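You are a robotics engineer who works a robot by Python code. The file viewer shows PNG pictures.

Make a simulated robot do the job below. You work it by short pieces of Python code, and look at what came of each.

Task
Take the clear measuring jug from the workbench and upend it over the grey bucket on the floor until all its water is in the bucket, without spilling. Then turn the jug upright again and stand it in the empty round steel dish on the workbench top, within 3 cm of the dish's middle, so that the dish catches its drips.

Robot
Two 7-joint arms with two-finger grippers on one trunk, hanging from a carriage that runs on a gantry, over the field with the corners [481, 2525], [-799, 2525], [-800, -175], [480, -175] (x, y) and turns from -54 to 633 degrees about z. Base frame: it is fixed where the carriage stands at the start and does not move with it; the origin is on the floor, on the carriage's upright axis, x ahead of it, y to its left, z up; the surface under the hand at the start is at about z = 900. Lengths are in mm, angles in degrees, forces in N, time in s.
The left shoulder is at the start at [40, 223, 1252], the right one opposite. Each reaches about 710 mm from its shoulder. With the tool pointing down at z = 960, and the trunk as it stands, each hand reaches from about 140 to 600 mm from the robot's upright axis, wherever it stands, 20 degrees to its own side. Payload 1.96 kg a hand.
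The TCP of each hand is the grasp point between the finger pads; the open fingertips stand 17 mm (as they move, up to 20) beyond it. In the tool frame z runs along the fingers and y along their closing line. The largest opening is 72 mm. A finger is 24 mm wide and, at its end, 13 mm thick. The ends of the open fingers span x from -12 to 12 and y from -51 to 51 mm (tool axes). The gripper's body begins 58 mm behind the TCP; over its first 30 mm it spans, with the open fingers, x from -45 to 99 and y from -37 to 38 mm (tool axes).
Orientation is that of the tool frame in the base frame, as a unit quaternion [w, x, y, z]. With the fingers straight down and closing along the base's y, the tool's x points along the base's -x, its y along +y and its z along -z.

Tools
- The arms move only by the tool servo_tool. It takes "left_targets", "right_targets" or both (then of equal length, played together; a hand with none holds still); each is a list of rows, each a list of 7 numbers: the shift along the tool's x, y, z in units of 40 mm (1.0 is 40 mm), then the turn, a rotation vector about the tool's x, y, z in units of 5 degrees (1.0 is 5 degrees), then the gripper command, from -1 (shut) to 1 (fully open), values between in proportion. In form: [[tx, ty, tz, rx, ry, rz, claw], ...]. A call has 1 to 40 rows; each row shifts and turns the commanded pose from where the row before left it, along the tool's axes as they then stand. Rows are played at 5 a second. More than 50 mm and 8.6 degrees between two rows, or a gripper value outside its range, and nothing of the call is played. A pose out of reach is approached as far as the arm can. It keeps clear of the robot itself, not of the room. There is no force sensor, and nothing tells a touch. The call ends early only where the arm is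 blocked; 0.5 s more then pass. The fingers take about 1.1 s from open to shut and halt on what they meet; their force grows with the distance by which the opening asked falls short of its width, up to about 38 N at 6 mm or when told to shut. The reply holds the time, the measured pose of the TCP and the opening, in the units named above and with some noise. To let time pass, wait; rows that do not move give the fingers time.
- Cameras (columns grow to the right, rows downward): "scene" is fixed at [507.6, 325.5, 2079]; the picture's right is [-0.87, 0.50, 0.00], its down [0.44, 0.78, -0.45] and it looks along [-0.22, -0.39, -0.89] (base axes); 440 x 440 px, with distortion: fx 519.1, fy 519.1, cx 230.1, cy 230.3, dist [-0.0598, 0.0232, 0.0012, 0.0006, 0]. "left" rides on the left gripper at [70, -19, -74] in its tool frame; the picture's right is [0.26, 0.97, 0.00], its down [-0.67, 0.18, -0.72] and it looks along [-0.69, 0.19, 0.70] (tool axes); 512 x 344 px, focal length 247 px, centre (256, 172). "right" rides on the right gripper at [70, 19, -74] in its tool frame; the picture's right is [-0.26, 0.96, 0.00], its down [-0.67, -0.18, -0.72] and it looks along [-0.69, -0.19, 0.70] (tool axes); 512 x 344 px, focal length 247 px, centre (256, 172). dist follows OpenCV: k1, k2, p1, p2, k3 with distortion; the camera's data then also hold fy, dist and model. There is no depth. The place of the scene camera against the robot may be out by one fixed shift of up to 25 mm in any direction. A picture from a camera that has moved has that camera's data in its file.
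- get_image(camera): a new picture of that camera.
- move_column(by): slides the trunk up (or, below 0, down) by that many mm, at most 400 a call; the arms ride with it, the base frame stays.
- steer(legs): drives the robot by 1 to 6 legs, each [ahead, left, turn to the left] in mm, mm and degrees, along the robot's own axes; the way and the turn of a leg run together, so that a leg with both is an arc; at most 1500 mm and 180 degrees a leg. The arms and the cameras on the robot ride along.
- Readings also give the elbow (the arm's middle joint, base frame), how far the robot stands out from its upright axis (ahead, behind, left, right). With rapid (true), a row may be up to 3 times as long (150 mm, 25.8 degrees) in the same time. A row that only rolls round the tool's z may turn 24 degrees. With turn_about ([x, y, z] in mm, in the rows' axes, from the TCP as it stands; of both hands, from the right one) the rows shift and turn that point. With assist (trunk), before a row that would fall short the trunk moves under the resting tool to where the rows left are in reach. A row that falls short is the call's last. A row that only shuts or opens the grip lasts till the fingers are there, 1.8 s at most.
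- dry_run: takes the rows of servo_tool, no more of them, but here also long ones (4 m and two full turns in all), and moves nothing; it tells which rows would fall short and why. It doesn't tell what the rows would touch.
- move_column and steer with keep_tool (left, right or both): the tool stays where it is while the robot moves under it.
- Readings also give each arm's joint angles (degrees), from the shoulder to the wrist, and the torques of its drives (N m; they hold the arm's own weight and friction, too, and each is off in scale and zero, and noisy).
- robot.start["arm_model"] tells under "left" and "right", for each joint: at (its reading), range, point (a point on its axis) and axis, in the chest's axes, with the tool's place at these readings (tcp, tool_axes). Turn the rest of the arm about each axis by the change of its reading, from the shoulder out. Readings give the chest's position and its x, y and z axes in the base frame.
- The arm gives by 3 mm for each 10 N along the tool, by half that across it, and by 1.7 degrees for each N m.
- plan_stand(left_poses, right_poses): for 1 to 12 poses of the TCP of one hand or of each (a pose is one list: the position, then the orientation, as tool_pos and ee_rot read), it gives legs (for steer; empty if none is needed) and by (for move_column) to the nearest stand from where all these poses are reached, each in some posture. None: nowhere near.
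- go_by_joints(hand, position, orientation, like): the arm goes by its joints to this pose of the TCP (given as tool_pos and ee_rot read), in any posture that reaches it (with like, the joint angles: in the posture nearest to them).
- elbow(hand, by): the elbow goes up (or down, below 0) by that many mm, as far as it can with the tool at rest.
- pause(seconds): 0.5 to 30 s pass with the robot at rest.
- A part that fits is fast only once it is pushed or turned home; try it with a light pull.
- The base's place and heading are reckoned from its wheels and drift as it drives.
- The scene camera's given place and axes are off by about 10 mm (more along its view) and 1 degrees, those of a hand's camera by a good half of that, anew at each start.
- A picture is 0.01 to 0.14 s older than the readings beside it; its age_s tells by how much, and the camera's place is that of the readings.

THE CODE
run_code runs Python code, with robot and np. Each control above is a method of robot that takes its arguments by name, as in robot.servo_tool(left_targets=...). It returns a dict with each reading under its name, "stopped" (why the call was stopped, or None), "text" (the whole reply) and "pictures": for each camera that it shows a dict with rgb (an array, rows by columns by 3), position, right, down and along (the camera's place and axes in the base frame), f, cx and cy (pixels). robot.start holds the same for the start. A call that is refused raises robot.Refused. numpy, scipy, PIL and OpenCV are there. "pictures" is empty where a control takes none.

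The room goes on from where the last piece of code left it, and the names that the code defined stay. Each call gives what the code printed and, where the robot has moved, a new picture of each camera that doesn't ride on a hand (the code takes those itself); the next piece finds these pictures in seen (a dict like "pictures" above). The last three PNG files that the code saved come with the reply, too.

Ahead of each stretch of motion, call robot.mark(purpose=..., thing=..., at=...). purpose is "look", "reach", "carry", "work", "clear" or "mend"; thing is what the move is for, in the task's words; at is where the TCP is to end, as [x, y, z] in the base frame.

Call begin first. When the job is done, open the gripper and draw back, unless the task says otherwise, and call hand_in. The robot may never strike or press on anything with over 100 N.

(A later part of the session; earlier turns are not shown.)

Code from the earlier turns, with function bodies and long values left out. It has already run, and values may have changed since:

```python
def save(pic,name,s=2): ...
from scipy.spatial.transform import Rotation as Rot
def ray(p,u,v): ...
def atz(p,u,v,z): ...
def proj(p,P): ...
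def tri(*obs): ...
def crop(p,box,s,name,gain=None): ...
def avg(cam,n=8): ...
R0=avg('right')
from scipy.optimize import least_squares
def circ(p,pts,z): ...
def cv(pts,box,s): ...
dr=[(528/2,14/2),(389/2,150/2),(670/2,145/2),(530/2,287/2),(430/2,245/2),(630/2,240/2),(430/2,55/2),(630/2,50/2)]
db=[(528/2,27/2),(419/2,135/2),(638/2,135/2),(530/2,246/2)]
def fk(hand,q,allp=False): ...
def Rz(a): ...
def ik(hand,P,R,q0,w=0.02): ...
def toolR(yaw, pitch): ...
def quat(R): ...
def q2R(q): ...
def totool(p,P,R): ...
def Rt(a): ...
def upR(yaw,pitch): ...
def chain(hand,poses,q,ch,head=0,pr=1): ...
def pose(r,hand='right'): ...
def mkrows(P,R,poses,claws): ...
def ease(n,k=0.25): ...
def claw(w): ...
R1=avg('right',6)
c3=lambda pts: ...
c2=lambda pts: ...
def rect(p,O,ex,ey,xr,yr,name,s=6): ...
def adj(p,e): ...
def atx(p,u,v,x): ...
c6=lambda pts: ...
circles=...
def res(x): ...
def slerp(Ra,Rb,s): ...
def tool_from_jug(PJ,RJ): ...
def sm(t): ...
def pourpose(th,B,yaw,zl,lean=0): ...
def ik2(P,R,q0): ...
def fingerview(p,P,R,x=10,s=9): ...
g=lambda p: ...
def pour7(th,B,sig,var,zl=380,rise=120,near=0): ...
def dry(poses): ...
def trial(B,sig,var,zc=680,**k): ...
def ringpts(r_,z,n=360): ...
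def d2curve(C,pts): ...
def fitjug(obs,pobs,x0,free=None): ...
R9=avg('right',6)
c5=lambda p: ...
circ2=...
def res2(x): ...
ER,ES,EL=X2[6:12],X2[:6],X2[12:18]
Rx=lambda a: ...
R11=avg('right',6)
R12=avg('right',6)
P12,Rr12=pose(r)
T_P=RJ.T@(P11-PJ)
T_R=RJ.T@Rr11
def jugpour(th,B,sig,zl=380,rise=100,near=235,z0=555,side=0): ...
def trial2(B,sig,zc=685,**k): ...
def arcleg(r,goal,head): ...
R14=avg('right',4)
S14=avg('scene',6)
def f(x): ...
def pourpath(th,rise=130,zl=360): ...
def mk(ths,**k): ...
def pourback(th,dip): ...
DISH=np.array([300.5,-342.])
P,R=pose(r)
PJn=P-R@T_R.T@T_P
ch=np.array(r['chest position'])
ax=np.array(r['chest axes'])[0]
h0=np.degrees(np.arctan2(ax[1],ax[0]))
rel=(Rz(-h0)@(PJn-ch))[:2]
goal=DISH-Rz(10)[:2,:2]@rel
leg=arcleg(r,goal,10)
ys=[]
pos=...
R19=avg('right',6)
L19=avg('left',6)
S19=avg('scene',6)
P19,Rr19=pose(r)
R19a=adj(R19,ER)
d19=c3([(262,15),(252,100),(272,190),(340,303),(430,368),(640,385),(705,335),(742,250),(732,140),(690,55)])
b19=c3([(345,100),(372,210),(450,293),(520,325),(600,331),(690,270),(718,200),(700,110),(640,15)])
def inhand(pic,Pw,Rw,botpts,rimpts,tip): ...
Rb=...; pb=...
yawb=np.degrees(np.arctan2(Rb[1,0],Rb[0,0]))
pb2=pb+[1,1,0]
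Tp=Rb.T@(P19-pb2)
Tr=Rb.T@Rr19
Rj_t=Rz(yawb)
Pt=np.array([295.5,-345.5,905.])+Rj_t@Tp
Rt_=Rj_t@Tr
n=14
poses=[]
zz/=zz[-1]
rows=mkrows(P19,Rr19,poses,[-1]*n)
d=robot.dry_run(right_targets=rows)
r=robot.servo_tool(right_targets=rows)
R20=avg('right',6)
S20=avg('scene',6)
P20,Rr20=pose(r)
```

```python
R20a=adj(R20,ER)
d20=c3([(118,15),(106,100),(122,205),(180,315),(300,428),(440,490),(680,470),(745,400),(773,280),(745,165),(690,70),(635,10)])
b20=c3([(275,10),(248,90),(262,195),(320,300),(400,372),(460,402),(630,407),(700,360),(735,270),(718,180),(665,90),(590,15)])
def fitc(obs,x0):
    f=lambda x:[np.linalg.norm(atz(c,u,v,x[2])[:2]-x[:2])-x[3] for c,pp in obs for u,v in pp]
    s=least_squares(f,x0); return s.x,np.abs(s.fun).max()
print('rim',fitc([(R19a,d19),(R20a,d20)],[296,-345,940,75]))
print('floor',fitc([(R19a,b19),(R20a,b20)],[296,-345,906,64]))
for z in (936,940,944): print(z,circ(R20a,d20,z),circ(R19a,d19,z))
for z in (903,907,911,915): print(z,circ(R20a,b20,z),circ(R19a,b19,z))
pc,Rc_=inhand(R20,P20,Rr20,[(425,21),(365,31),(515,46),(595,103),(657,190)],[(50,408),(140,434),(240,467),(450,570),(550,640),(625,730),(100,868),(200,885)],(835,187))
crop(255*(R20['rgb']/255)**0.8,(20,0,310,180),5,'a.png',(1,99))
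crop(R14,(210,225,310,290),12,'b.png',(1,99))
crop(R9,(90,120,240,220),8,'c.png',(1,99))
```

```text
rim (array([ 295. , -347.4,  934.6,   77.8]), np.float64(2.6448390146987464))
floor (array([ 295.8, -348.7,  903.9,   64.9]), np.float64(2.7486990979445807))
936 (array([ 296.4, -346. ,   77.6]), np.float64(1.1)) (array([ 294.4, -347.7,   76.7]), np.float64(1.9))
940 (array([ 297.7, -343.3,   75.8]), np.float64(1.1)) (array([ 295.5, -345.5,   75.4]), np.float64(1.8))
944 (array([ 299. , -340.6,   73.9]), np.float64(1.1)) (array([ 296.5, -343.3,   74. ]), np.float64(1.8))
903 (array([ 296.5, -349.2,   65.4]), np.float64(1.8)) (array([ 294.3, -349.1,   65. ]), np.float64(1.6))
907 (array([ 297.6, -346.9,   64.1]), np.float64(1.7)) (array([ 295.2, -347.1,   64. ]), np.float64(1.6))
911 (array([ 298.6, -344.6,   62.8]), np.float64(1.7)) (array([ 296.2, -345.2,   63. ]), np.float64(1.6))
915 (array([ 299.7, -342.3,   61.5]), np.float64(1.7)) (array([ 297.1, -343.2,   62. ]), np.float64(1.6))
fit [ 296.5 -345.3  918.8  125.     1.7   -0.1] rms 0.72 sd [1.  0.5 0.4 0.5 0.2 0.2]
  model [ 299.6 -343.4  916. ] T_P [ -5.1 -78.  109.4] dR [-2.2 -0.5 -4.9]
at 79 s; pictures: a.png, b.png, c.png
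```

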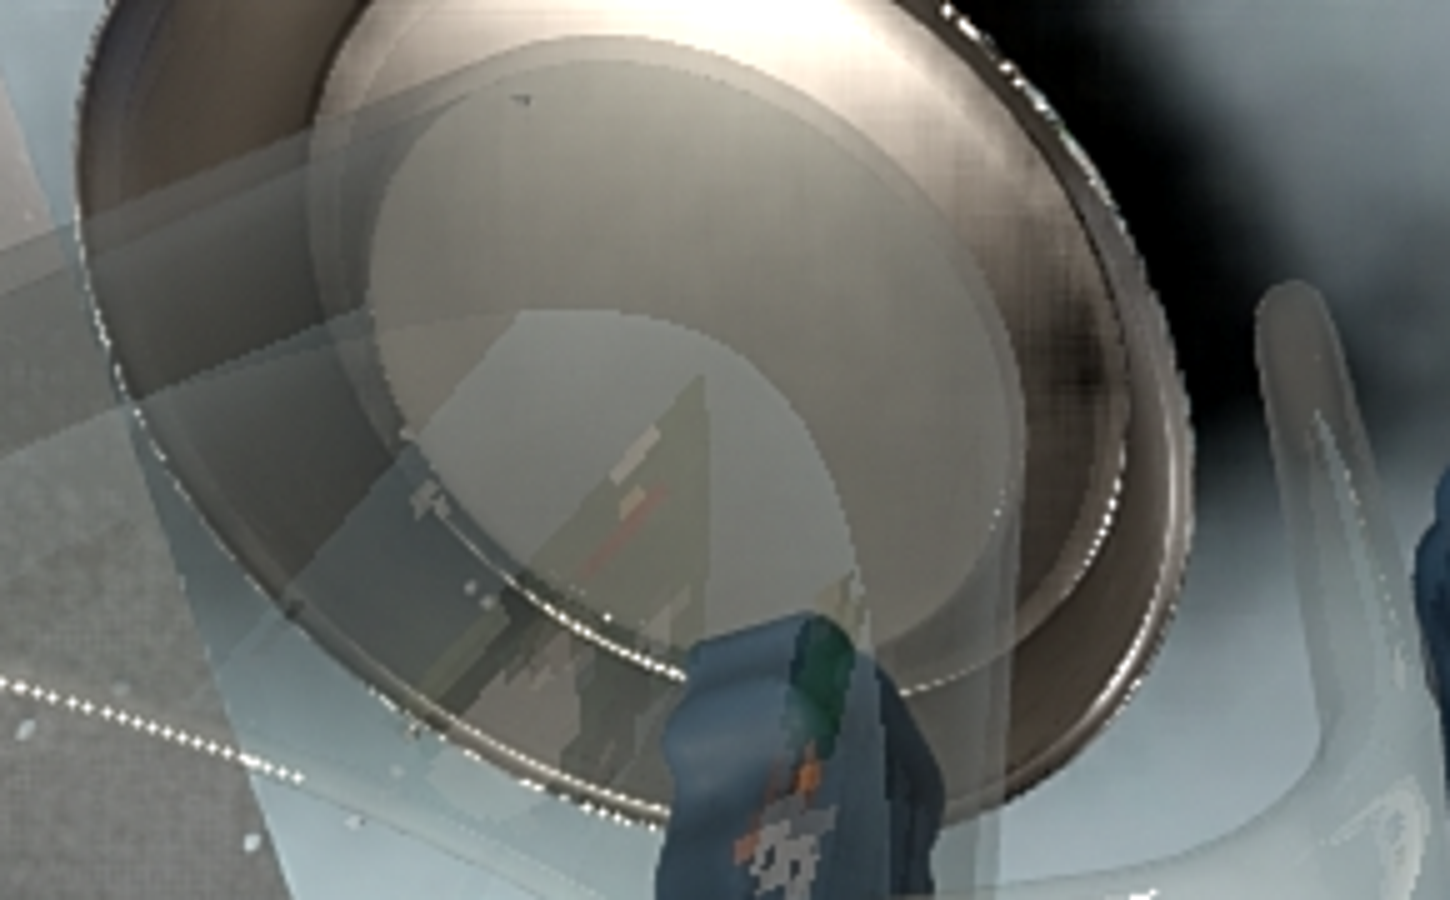

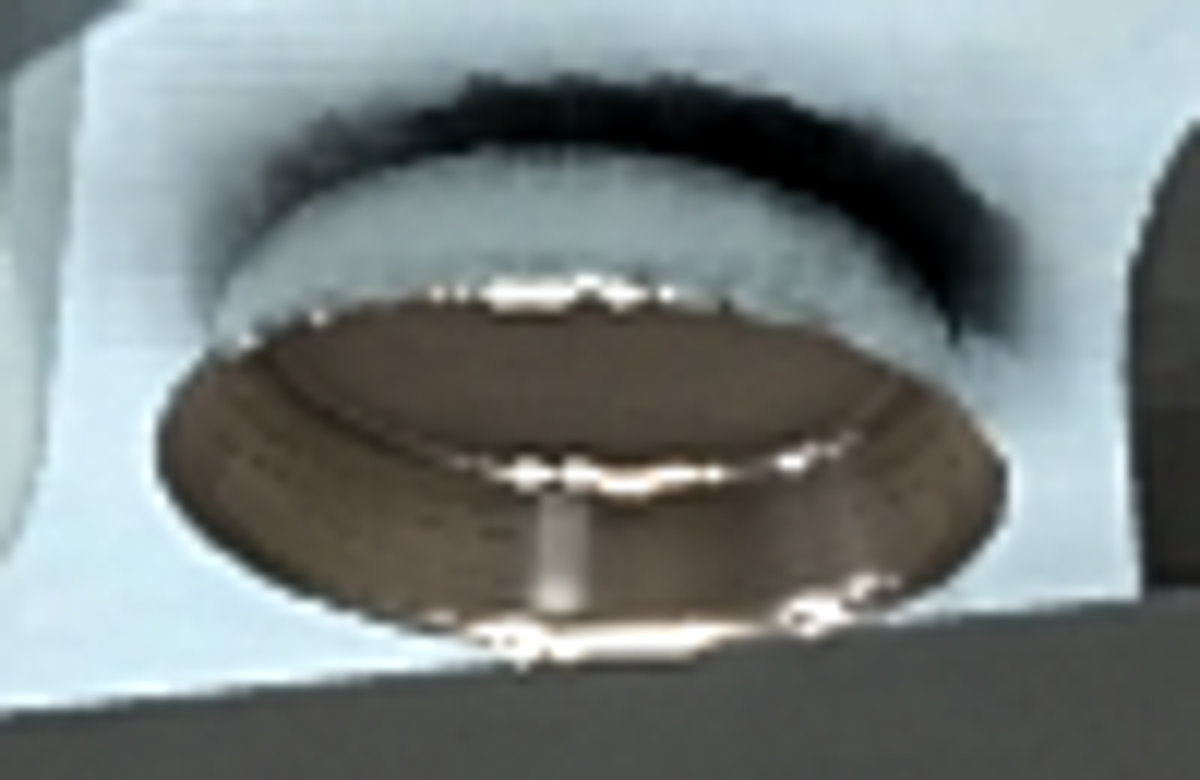

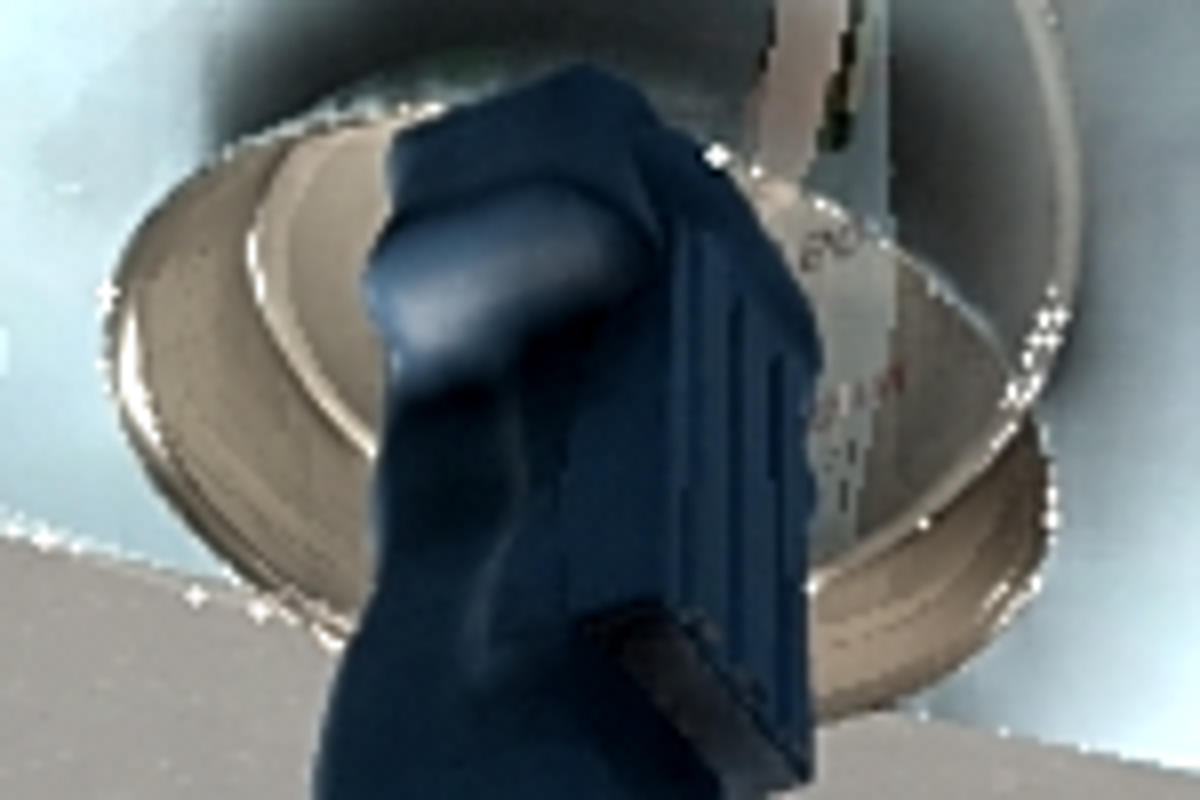

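```python
q20=np.array(r['right_joint angles']); t20=np.array(r['right_joint torques'])
def jac(q):
    P,R=fk('right',q); J=np.zeros((6,7))
    for i in range(7):
        d=np.zeros(7); d[i]=0.01; p,rr=fk('right',q+d); J[:3,i]=(p-P)/np.radians(0.01)/1000; J[3:,i]=Rot.from_matrix(rr@R.T).as_rotvec()/np.radians(0.01)
    return J
Rh=Rz(10.55); J=jac(q20)
# gravity model from free readings (point masses at elbow, wrist, hand; the empty jug added where held)
data=[([160.7,-11.8,-44.3,139.7,-25.6,-31.3,-27.1],[6.4,-1.85,-1.83,-3.45,0.03,0.01,-0.02],0),
([98.4,54.5,14.1,84.3,-54.9,-9.2,98.2],[10.59,-1.65,3.89,-1.77,-1.94,0.15,-0.05],0),
([85.8,40.7,26.8,69.1,-50.4,-2.7,107.6],[12.9,0.2,4.13,-2.3,-1.81,0.4,0.0],0),
([135.1,5.6,0.5,85.0,7.1,-50.0,136.6],[13.6,-1.33,0.54,-4.65,0.1,0.13,0.0],0),
([124.2,8.0,2.1,82.2,5.6,-43.6,135.0],[13.74,-0.6,0.85,-4.05,0.0,0.15,0.0],0),
([126.4,8.0,2.3,82.7,6.1,-45.1,134.8],[15.48,-0.52,1.15,-4.66,-0.23,-0.15,-0.04],2),
([132.2,-2.6,-14.5,81.9,-19.0,-52.5,76.4],[14.6,-0.7,-1.25,-5.2,0.08,-0.17,-0.03],2),
([25.5,23.4,138.6,60.0,-84.7,-53.7,-4.8],[11.65,2.57,3.28,4.06,-0.79,0.01,0.02],1),
([112.8,25.2,59.5,62.6,84.6,-28.0,12.3],[15.54,-1.27,4.26,-2.46,0.25,0.0,-0.03],1),
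([114.2,24.7,56.7,63.6,82.8,-30.1,13.4],[15.05,-1.3,4.09,-2.88,0.26,-0.05,-0.05],1)]
def feats(q,st):
    def pts_(q):
        P,R,pp=fk('right',q,True); return np.array([pp[3][2],pp[4][2],pp[5][2],P[2],(P+R@[50,0,0])[2],(st>0)*(P+R@[0,-70,45])[2],(st>1)*(P+R@[0,-75,100])[2]])
    q=np.array(q,float); return np.array([(pts_(q+np.eye(7)[i]*0.01)-pts_(q))/np.radians(0.01)/1000 for i in range(7)])
wt=np.array([.5,.5,.25,.3,.08,.08,.04])
A=np.vstack([feats(q,s_)/wt[:,None] for q,t,s_ in data]); b=np.concatenate([np.array(t)/wt for q,t,s_ in data])
m=np.linalg.lstsq(A,b,rcond=None)[0]; print('weights',m,'rms',np.sqrt(np.mean((A@m-b)**2)))
dt=t20-feats(q20,1)@m; print('dtau',dt*10)
Wr=np.linalg.lstsq(J.T/wt[:,None],-dt/wt,rcond=None)[0]
Rjj=Rz(125)
F=Rjj.T@Rh@Wr[:3]; M=Rjj.T@Rh@Wr[3:]
print('force on hand, jug frame',F,'moment about TCP (Nmm)',M*1000)
for h in (-109,-83):
    print('at height',h,'contact y',(M[0]*1000+h*F[1])/F[2]-78.5,'x',(h*F[0]-M[1]*1000)/F[2])
print('deflection',Rjj.T@(P20-Pt),Rjj.T@np.degrees(Rot.from_matrix(Rr20@Rt_.T).as_rotvec()))
```

```text
weights [20.3  9.8  7.1  5.6  0.6  1.9  0.7] rms 0.699589823890014
dtau [-125.3    9.5  -51.9   20.4   -8.1    8.9   -0.7]
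force on hand, jug frame [ 4.2  4.4 32.6] moment about TCP (Nmm) [-157.7  145.5  -66.4]
at height -109 contact y -97.99702702638109 x -18.52644757456811
at height -83 contact y -94.50103198397632 x -15.173121665292472
deflection [-0.5 -3.3 11.1] [ 1.3 -0.  -0.4]
at 79 s; pictures: none, as the robot has not moved
```

```python
c12=lambda p:cv(p,(210,225),12)
R14a=adj(R14,ER)
rim14=c12([(160,440),(240,343),(320,318),(520,292),(650,296),(800,325),(930,385),(1003,480),(930,590),(810,625),(650,648),(500,643),(330,600),(220,540)])
fl14=c12([(262,362),(340,420),(460,462),(560,474),(700,474),(795,458),(880,415)])
ob14=c12([(235,290),(320,200),(440,157),(560,143),(700,160),(820,215),(910,290)])
for zr in (936,940,944):
    c,e=circ(R14a,rim14,zr); print('rim',zr,c,e)
    for nm,pp in (('floor',fl14),('outer bottom',ob14)):
        s=least_squares(lambda x:[np.linalg.norm(atz(R14a,u,v,x[0])[:2]-c[:2])-x[1] for u,v in pp],[905,64]); print('   ',nm,s.x,np.abs(s.fun).max().round(1))
R0a=adj(R0,ER); R1a=adj(R1,ER); R9a=adj(R9,ER); S0a=adj(S14,ES)
d1=[c for c in circles if c[0]=='R1']; 
d9=[c for c in circ2 if c[1]=='drim'][0][2]
b9=cv([(250,250),(265,185),(275,340),(330,410),(370,450)],(90,120),8)
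print('rim all',fitc([(R0a,dr),(R1a,d1[1][2]),(R9a,d9)],[300,-342,940,75]))
print('floor all',fitc([(R0a,db),(R1a,d1[2][2]),(R9a,b9)],[300,-342,906,64]))
print('R0 with known centre/radius'); 
for zr in (936,940,944):
    c,e=circ(R9a,d9,zr); s=least_squares(lambda x:[np.linalg.norm(atz(R9a,u,v,x[0])[:2]-c[:2])-63.5 for u,v in b9],[905]); print(zr,c,s.x)
crop(np.hstack([R11['rgb'][0:150,70:250],R12['rgb'][0:150,70:250],R20['rgb'][0:150,70:250]]),(0,0,540,150),3,'a.png',(1,99))
crop(np.hstack([S14['rgb'][160:240,135:220],S19['rgb'][160:240,135:220],S20['rgb'][160:240,135:220]]),(0,0,255,80),6,'b.png',(1,99.5))
```

```text
rim 936 [ 311.6 -350.2   75.8] 1.8
    floor [905.6  65.9] 1.0
    outer bottom [904.  64.] 3.4
rim 940 [ 305.3 -343.4   74.5] 1.8
    floor [910.1  64.8] 1.0
    outer bottom [908.6  62.9] 3.4
rim 944 [ 298.9 -336.6   73.1] 1.8
    floor [914.7  63.6] 1.0
    outer bottom [913.1  61.8] 3.3
rim all (array([ 298.9, -342.5,  940.9,   74.8]), np.float64(2.1529127090032887))
floor all (array([ 299.2, -342.6,  911.7,   63.2]), np.float64(2.4444003306427575))
R0 with known centre/radius
936 [ 292.6 -341.1   76.7] [906.8]
940 [ 297.5 -341.6   75.3] [910.]
944 [ 302.3 -342.2   74. ] [913.3]
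at 79 s; pictures: a.png, b.png
```

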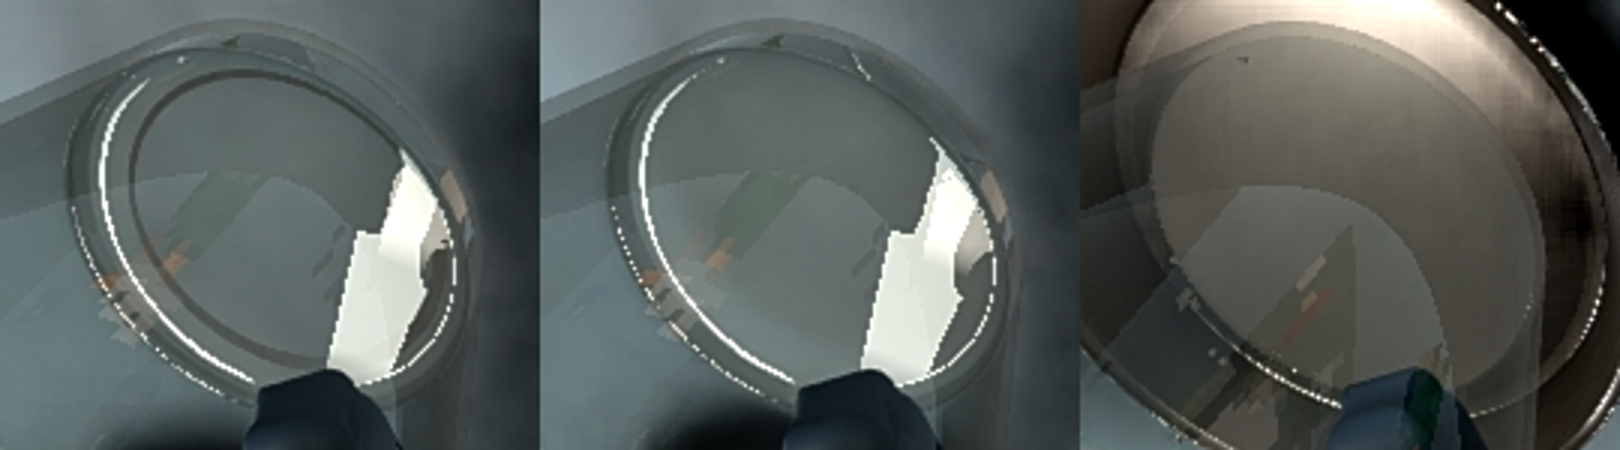

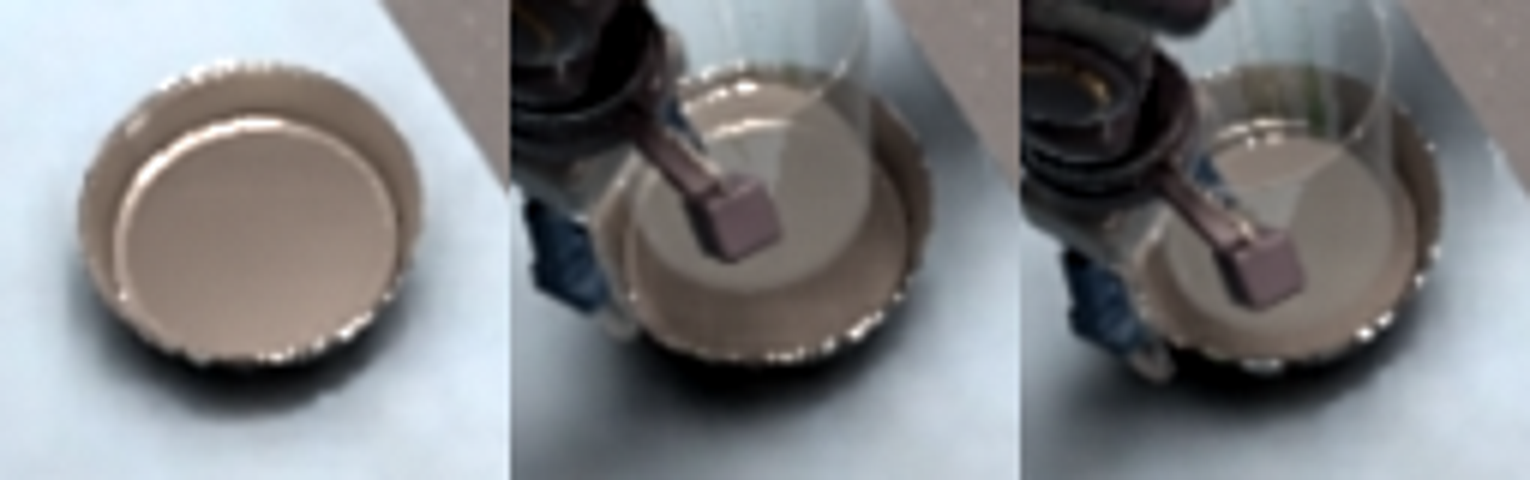

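```python
robot.mark(purpose='carry',thing='clear measuring jug into the steel dish',at=[363,-305,1024])
rows=mkrows(Pt,Rt_,[(Pt+[0,0,h],Rt_) for h in (4,8.5)],[-1]*2)
r=robot.servo_tool(right_targets=rows); print(r['text'])
R21=avg('right',6); P21,Rr21=pose(r)
q=np.array(r['right_joint angles']); dt=np.array(r['right_joint torques'])-feats(q,1)@m; print('dtau',dt*10)
Wr=np.linalg.lstsq(jac(q).T/wt[:,None],-dt/wt,rcond=None)[0]; print('F',Rjj.T@Rh@Wr[:3],'M',Rjj.T@Rh@Wr[3:]*1000)
print('deflection',Rjj.T@(P21-Pt-[0,0,8.5]),Rjj.T@np.degrees(Rot.from_matrix(Rr21@Rt_.T).as_rotvec()))
crop(255*(R21['rgb']/255)**0.8,(20,0,310,180),5,'a.png',(1,99))
```

```text
rows 2 max step 4.500000000000001 0.0
time_s: 79.5
left_tool_pos: [228.2, -49.9, 1172.0]
left_ee_rot: [0.0, -0.092, 0.996, 0.0]
left_gripper_width: 71.8
left_joint angles: [143.4, -6.2, 52.3, 89.6, 44.3, -53.2, 9.9]
left_joint torques: [10.21, 5.45, 2.07, -5.45, 0.05, -0.14, -0.01]
left_elbow: [39.3, 88.4, 1452.6]
right_tool_pos: [365.0, -303.7, 1026.9]
right_ee_rot: [-0.011, 0.495, 0.869, -0.009]
right_gripper_width: 48.0
right_joint angles: [111.8, 30.5, 48.9, 75.4, 67.0, -26.4, 23.0]
right_joint torques: [9.49, -0.46, 2.31, -1.38, -0.08, 0.57, -0.03]
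right_elbow: [190.7, -398.9, 1325.8]
right joints allow a turn about the tool's z of: [160.0, -280.0]
trunk travel left (down, up): [-580.0, 260.0]
robot x, y, heading: [-131.9, -119.9, 10.4]
stands out: [511.0, 94.0, 281.0, 412.0]
chest position: [-132.4, -116.6, 1255.1]
chest axes: [[0.9831, 0.183, 0.0005], [-0.183, 0.9831, -0.0001], [-0.0005, 0.0, 1.0]]
dtau [-52.2   8.2 -24.1  11.3  -2.3   6.8  -0.3]
F [ 0.2 -2.7 13.7] M [1026.4 -437.5  -29.8]
deflection [-0.4 -2.2  3.6] [ 0.6 -0.  -0.1]
at 80 s; pictures: scene, a.png
```

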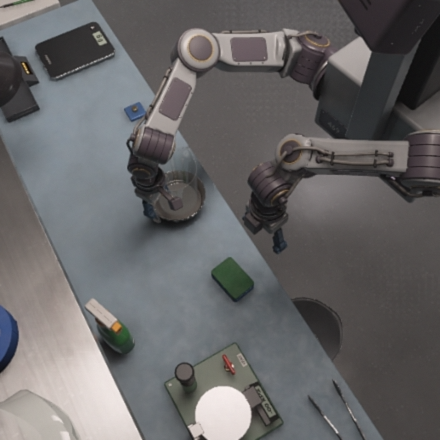

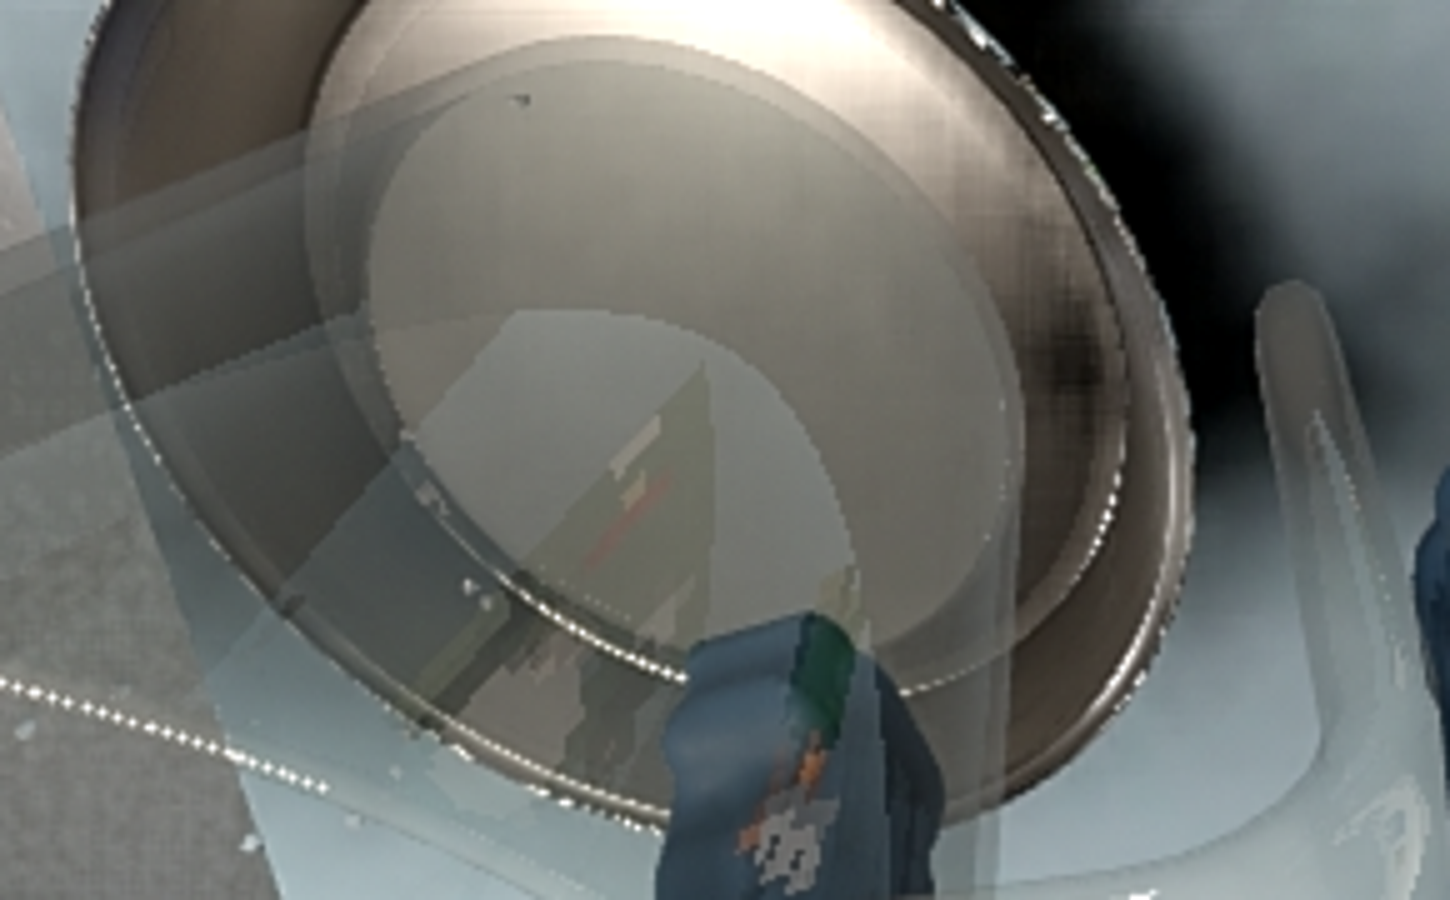

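```python
robot.mark(purpose='clear',thing='clear measuring jug',at=[364,-304,1027])
rows=mkrows(Pt+[0,0,8.5],Rt_,[(Pt+[0,0,h],Rt_) for h in (11,12,12,12,12,12)],[-1,claw(45),claw(51),claw(57),claw(63),claw(68)])
r=robot.servo_tool(right_targets=rows); print(r['text'])
R22=avg('right',6); S22=avg('scene',6); P22,Rr22=pose(r)
crop(255*(R22['rgb']/255)**0.8,(0,0,512,344),3,'a.png',(0.5,99.8)); crop(S22,(120,120,240,240),8,'c.png',(0.5,99.5))
```

```text
rows 6 max step 2.5 0.0
time_s: 81.0
left_tool_pos: [227.7, -49.9, 1172.2]
left_ee_rot: [0.0, -0.092, 0.996, 0.0]
left_gripper_width: 71.8
left_joint angles: [143.4, -6.2, 52.3, 89.6, 44.3, -53.3, 9.9]
left_joint torques: [9.67, 5.25, 2.25, -5.07, -0.01, -0.08, 0.01]
left_elbow: [39.3, 88.4, 1452.6]
right_tool_pos: [363.3, -305.1, 1026.0]
right_ee_rot: [-0.009, 0.495, 0.869, -0.004]
right_gripper_width: 68.3
right_joint angles: [112.0, 31.4, 49.2, 76.7, 66.5, -25.6, 23.5]
right_joint torques: [14.35, -1.42, 4.57, -2.65, 0.03, -0.03, -0.03]
right_elbow: [187.9, -402.9, 1328.4]
right joints allow a turn about the tool's z of: [150.0, -280.0]
trunk travel left (down, up): [-580.0, 260.0]
robot x, y, heading: [-131.9, -120.0, 10.4]
stands out: [508.0, 94.0, 281.0, 415.0]
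chest position: [-132.9, -116.6, 1255.4]
chest axes: [[0.9831, 0.183, 0.0], [-0.183, 0.9831, 0.0], [0.0, 0.0, 1.0]]
at 81 s; pictures: scene, a.png, c.png
```

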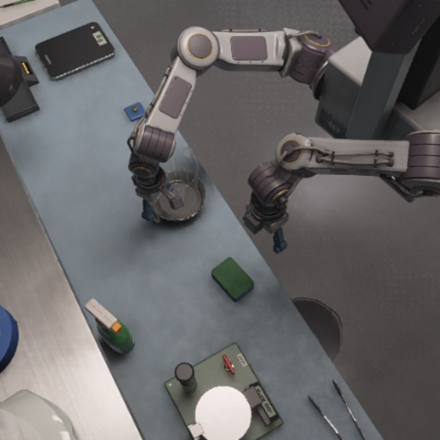

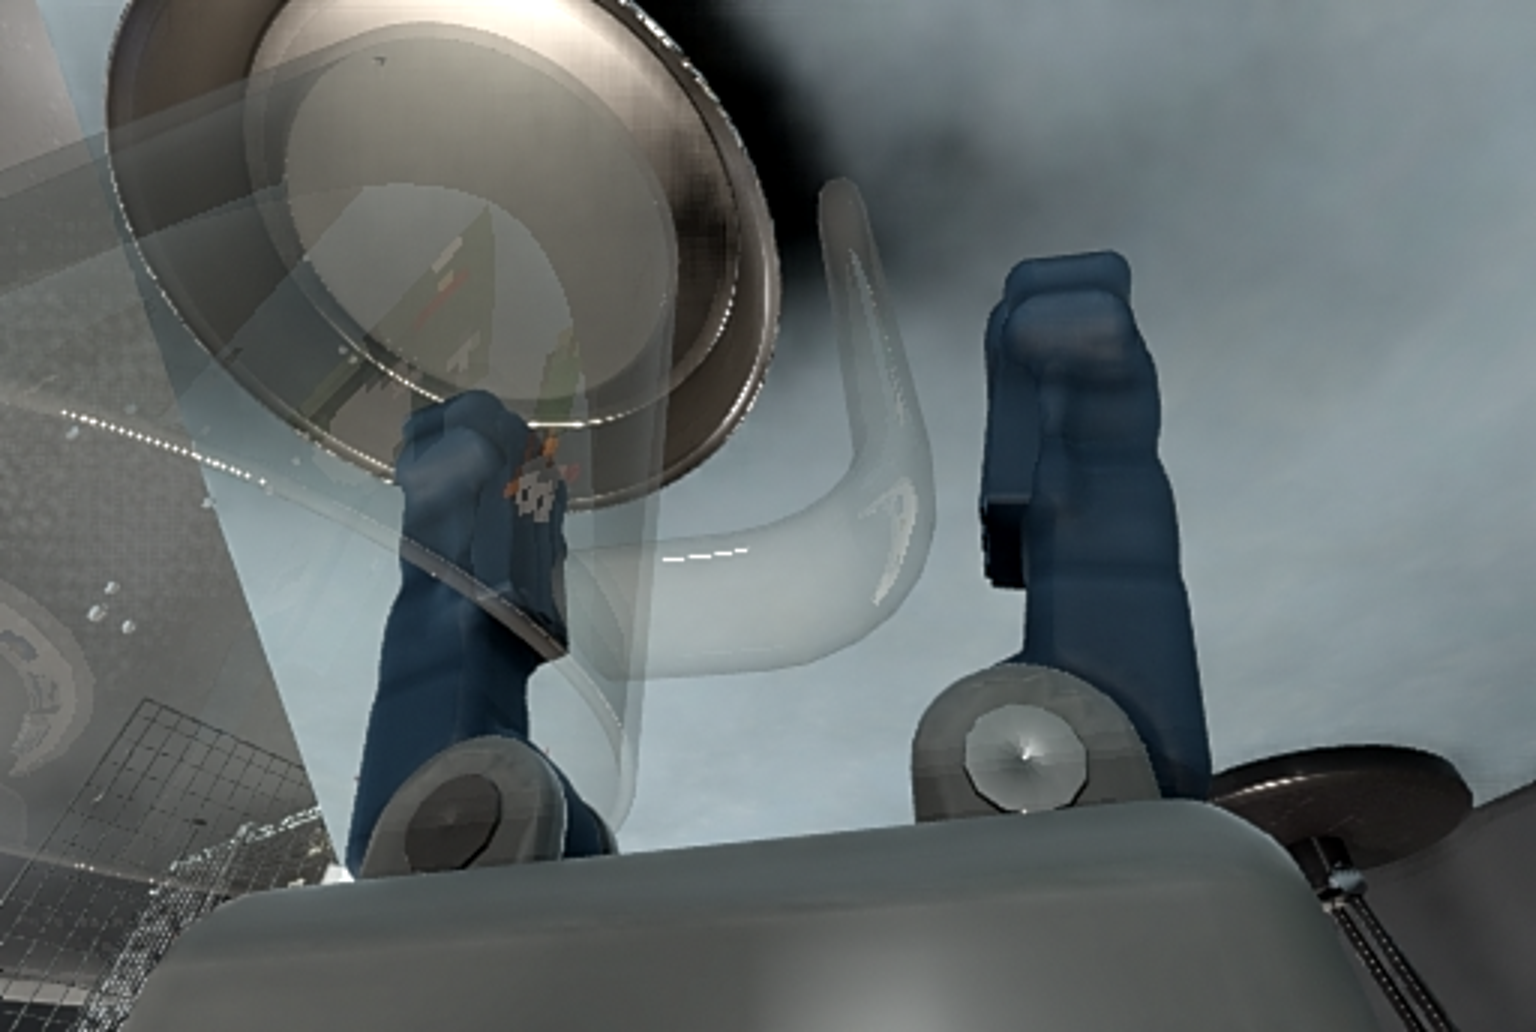

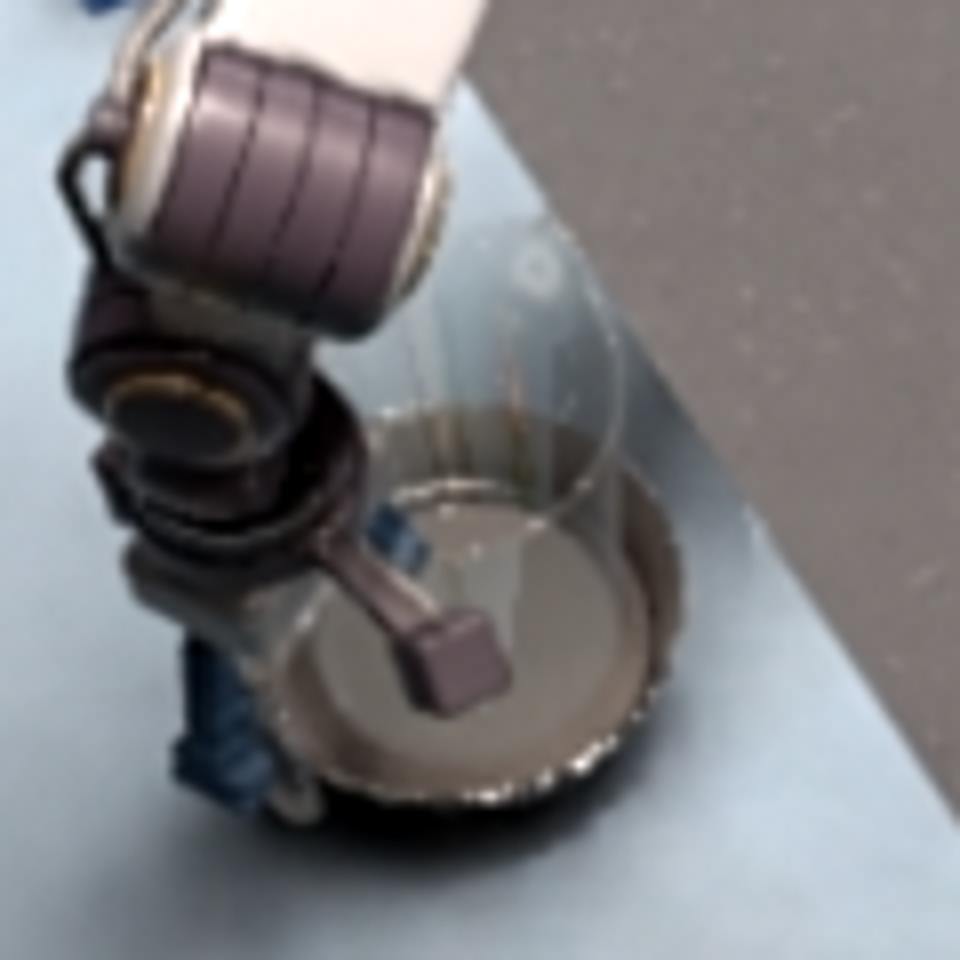

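```python
pd,Rd=inhand(R22,P22,Rr22,[(430,22),(370,32),(520,46),(600,104),(662,192)],[(65,411),(160,444),(262,482),(440,577),(550,648),(620,735),(80,868),(200,887)],(840,196))
print('tilt',np.degrees(np.arccos(Rd[2,2])))
T=totool(adj(R22,ER),np.zeros(3),np.eye(3))
for nm,pt in (('inner pad rear',(0,-27,-19)),('outer pad rear',(0,27,-19)),('inner tip',(0,-34,13)),('outer tip',(0,34,13))): print(nm,Rd.T@(P22+Rr22@np.array(pt)-pd))
rows=mkrows(P22,Rr22,[(P22+[0,0,100*s],Rr22) for s in ease(9,0.4)],[claw(70)]*9); print(robot.dry_run(right_targets=rows)['text'])
```

```text
fit [ 297.  -344.3  918.2  124.2   -0.2    0.2] rms 0.79 sd [0.9 0.4 0.4 0.5 0.2 0.2]
  model [ 299.3 -344.1  914.2] T_P [ -5.3 -77.3 107.5] dR [-1.6 -0.8 -3.8]
tilt 0.31385030668099967
inner pad rear [ -3.9 -50.7 127.1]
outer pad rear [  -7.3 -104.6  126. ]
inner tip [ -3.  -43.1  95.2]
outer tip [  -7.2 -111.    93.9]
rows 9 max step 15.570211841670698 0.0
every row is in reach
at 81 s; pictures: scene
```

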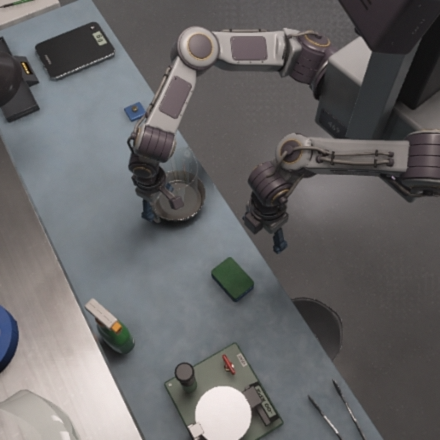

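```python
ss=ease(14,0.35)
poses=[(P22+np.array([0,0,150*s])+np.array([-30,-0,0])*sm((s-0.55)/0.45),Rr22) for s in ss]
rows=mkrows(P22,Rr22,poses,[1]*len(ss)); d=robot.dry_run(right_targets=rows); print(d['text']); assert 'every row' in d['text']
robot.mark(purpose='clear',thing='clear measuring jug',at=poses[-1][0].round().tolist())
r=robot.servo_tool(right_targets=rows); print(r['text'])
R23=avg('right',6); S23=avg('scene',8); P23,Rr23=pose(r)
crop(255*(R23['rgb']/255)**0.8,(0,0,512,344),3,'a.png',(0.5,99.8)); crop(S23,(120,120,240,240),8,'b.png',(0.5,99.5)); crop(255*(S23['rgb']/255)**0.8,(0,0,440,440),3,'c.png')
```

```text
rows 14 max step 16.869688041314923 0.0
every row is in reach
time_s: 84.2
left_tool_pos: [227.7, -49.8, 1172.0]
left_ee_rot: [0.0, -0.092, 0.996, 0.0]
left_gripper_width: 71.8
left_joint angles: [143.3, -6.2, 52.3, 89.7, 44.3, -53.0, 10.0]
left_joint torques: [9.9, 4.92, 2.08, -5.2, -0.02, -0.08, -0.01]
left_elbow: [39.3, 88.4, 1452.6]
right_tool_pos: [333.3, -304.8, 1176.7]
right_ee_rot: [-0.009, 0.495, 0.869, -0.003]
right_gripper_width: 71.9
right_joint angles: [140.8, 26.3, 36.2, 85.5, 69.7, -46.7, 25.5]
right_joint torques: [12.3, -2.75, 3.55, -4.03, 0.1, -0.04, -0.05]
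right_elbow: [131.6, -398.0, 1429.2]
right joints allow a turn about the tool's z of: [150.0, -270.0]
trunk travel left (down, up): [-580.0, 260.0]
robot x, y, heading: [-131.9, -119.9, 10.4]
stands out: [478.0, 94.0, 281.0, 397.0]
chest position: [-135.2, -116.8, 1255.6]
chest axes: [[0.9831, 0.183, 0.0], [-0.183, 0.9831, 0.0], [0.0, 0.0, 1.0]]
at 84 s; pictures: scene, a.png, b.png, c.png
```

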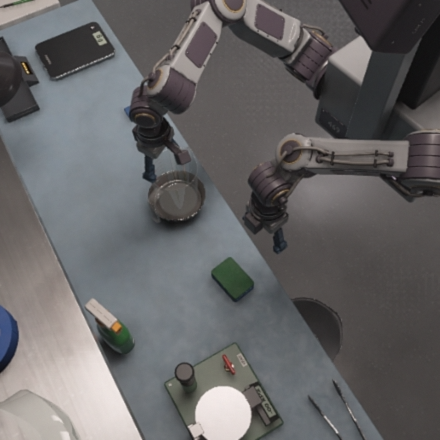

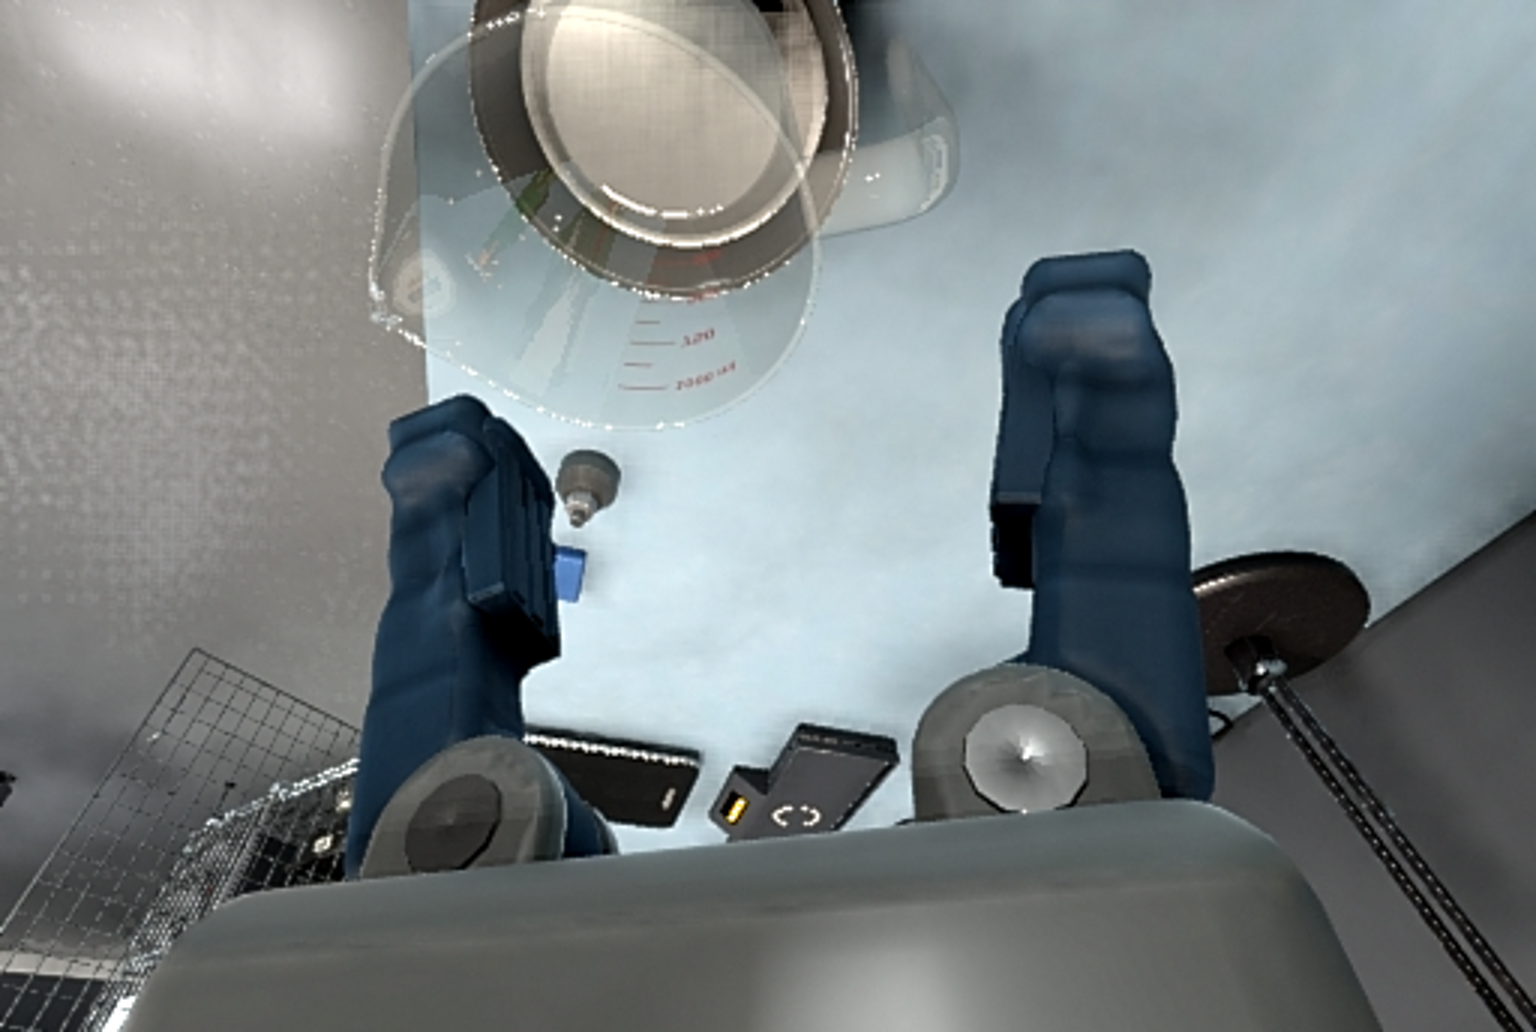

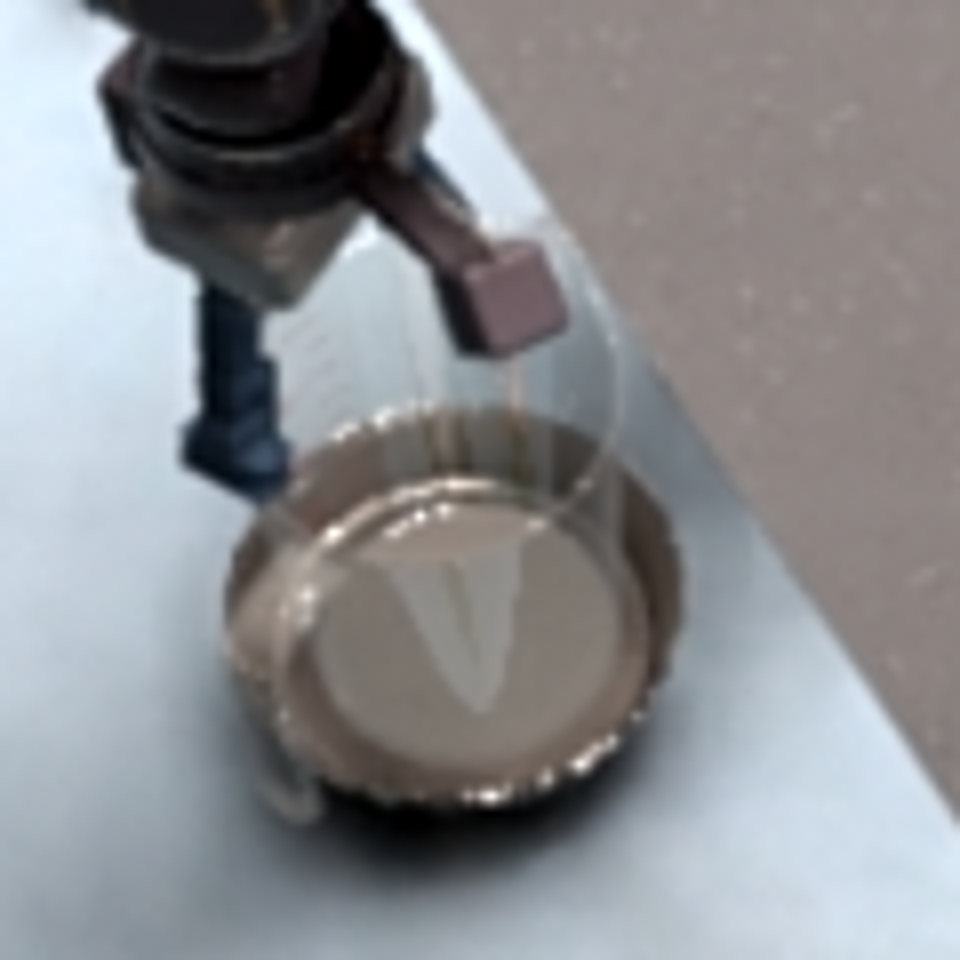

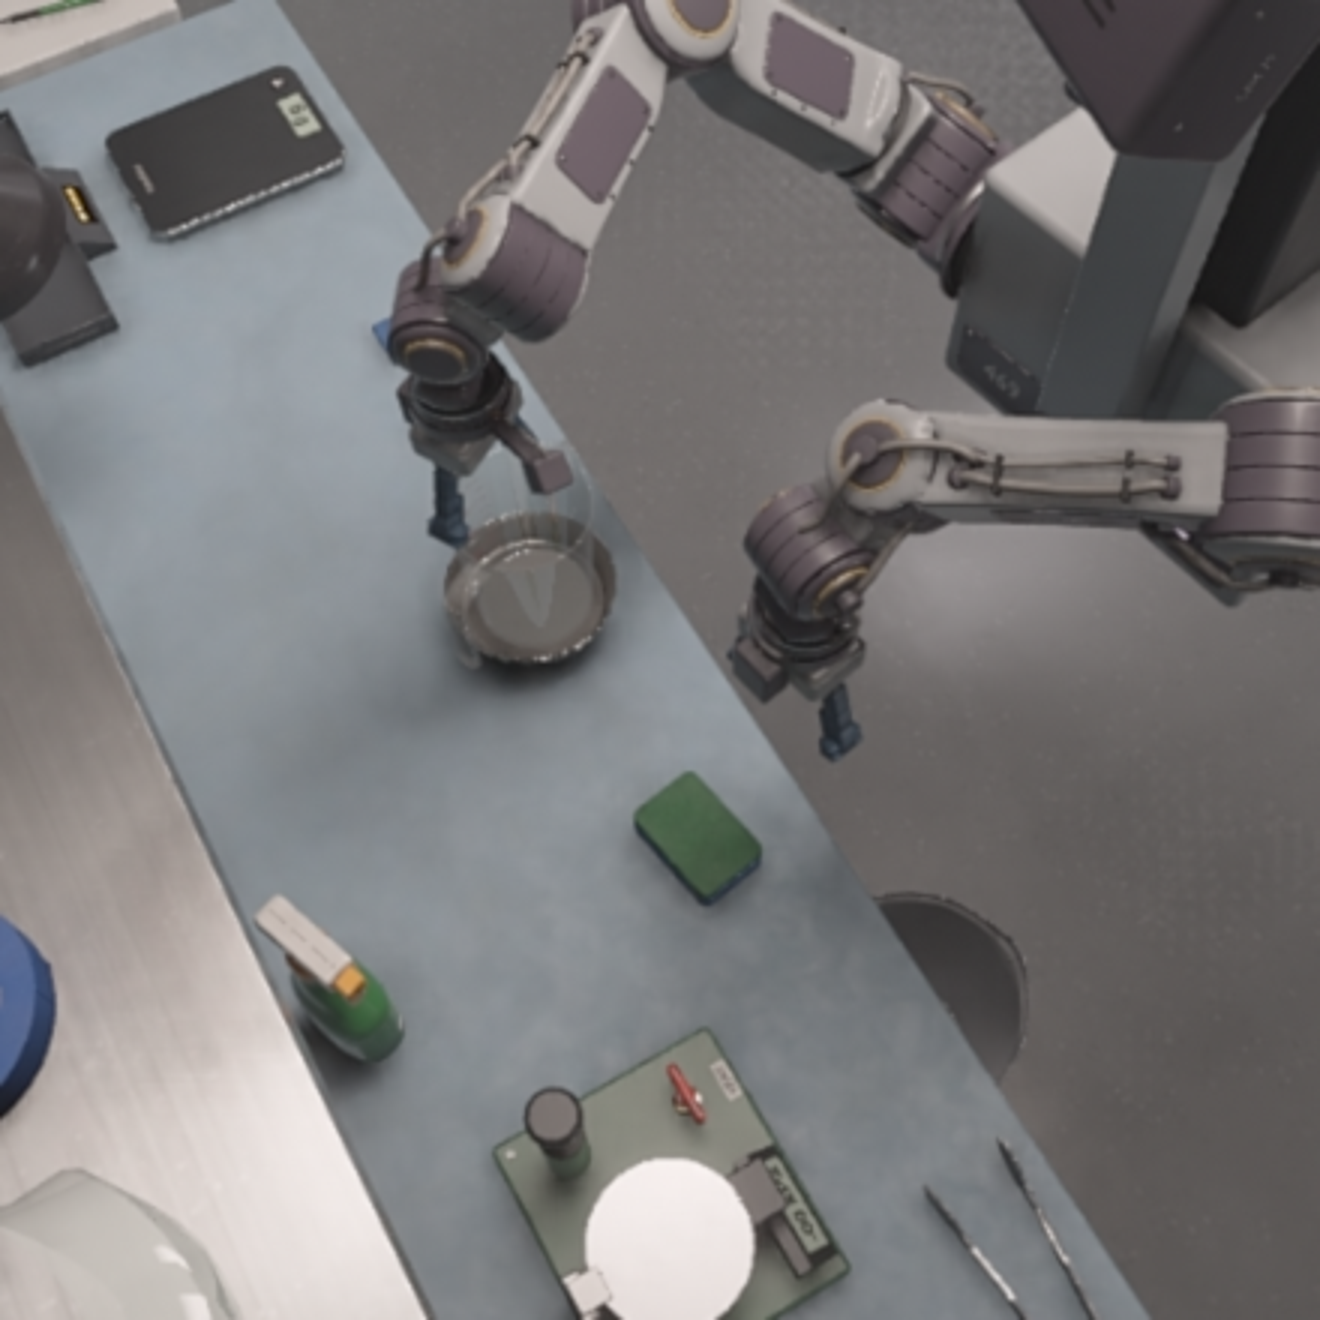

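Request:
hand_in()

```text
Handed in.
```

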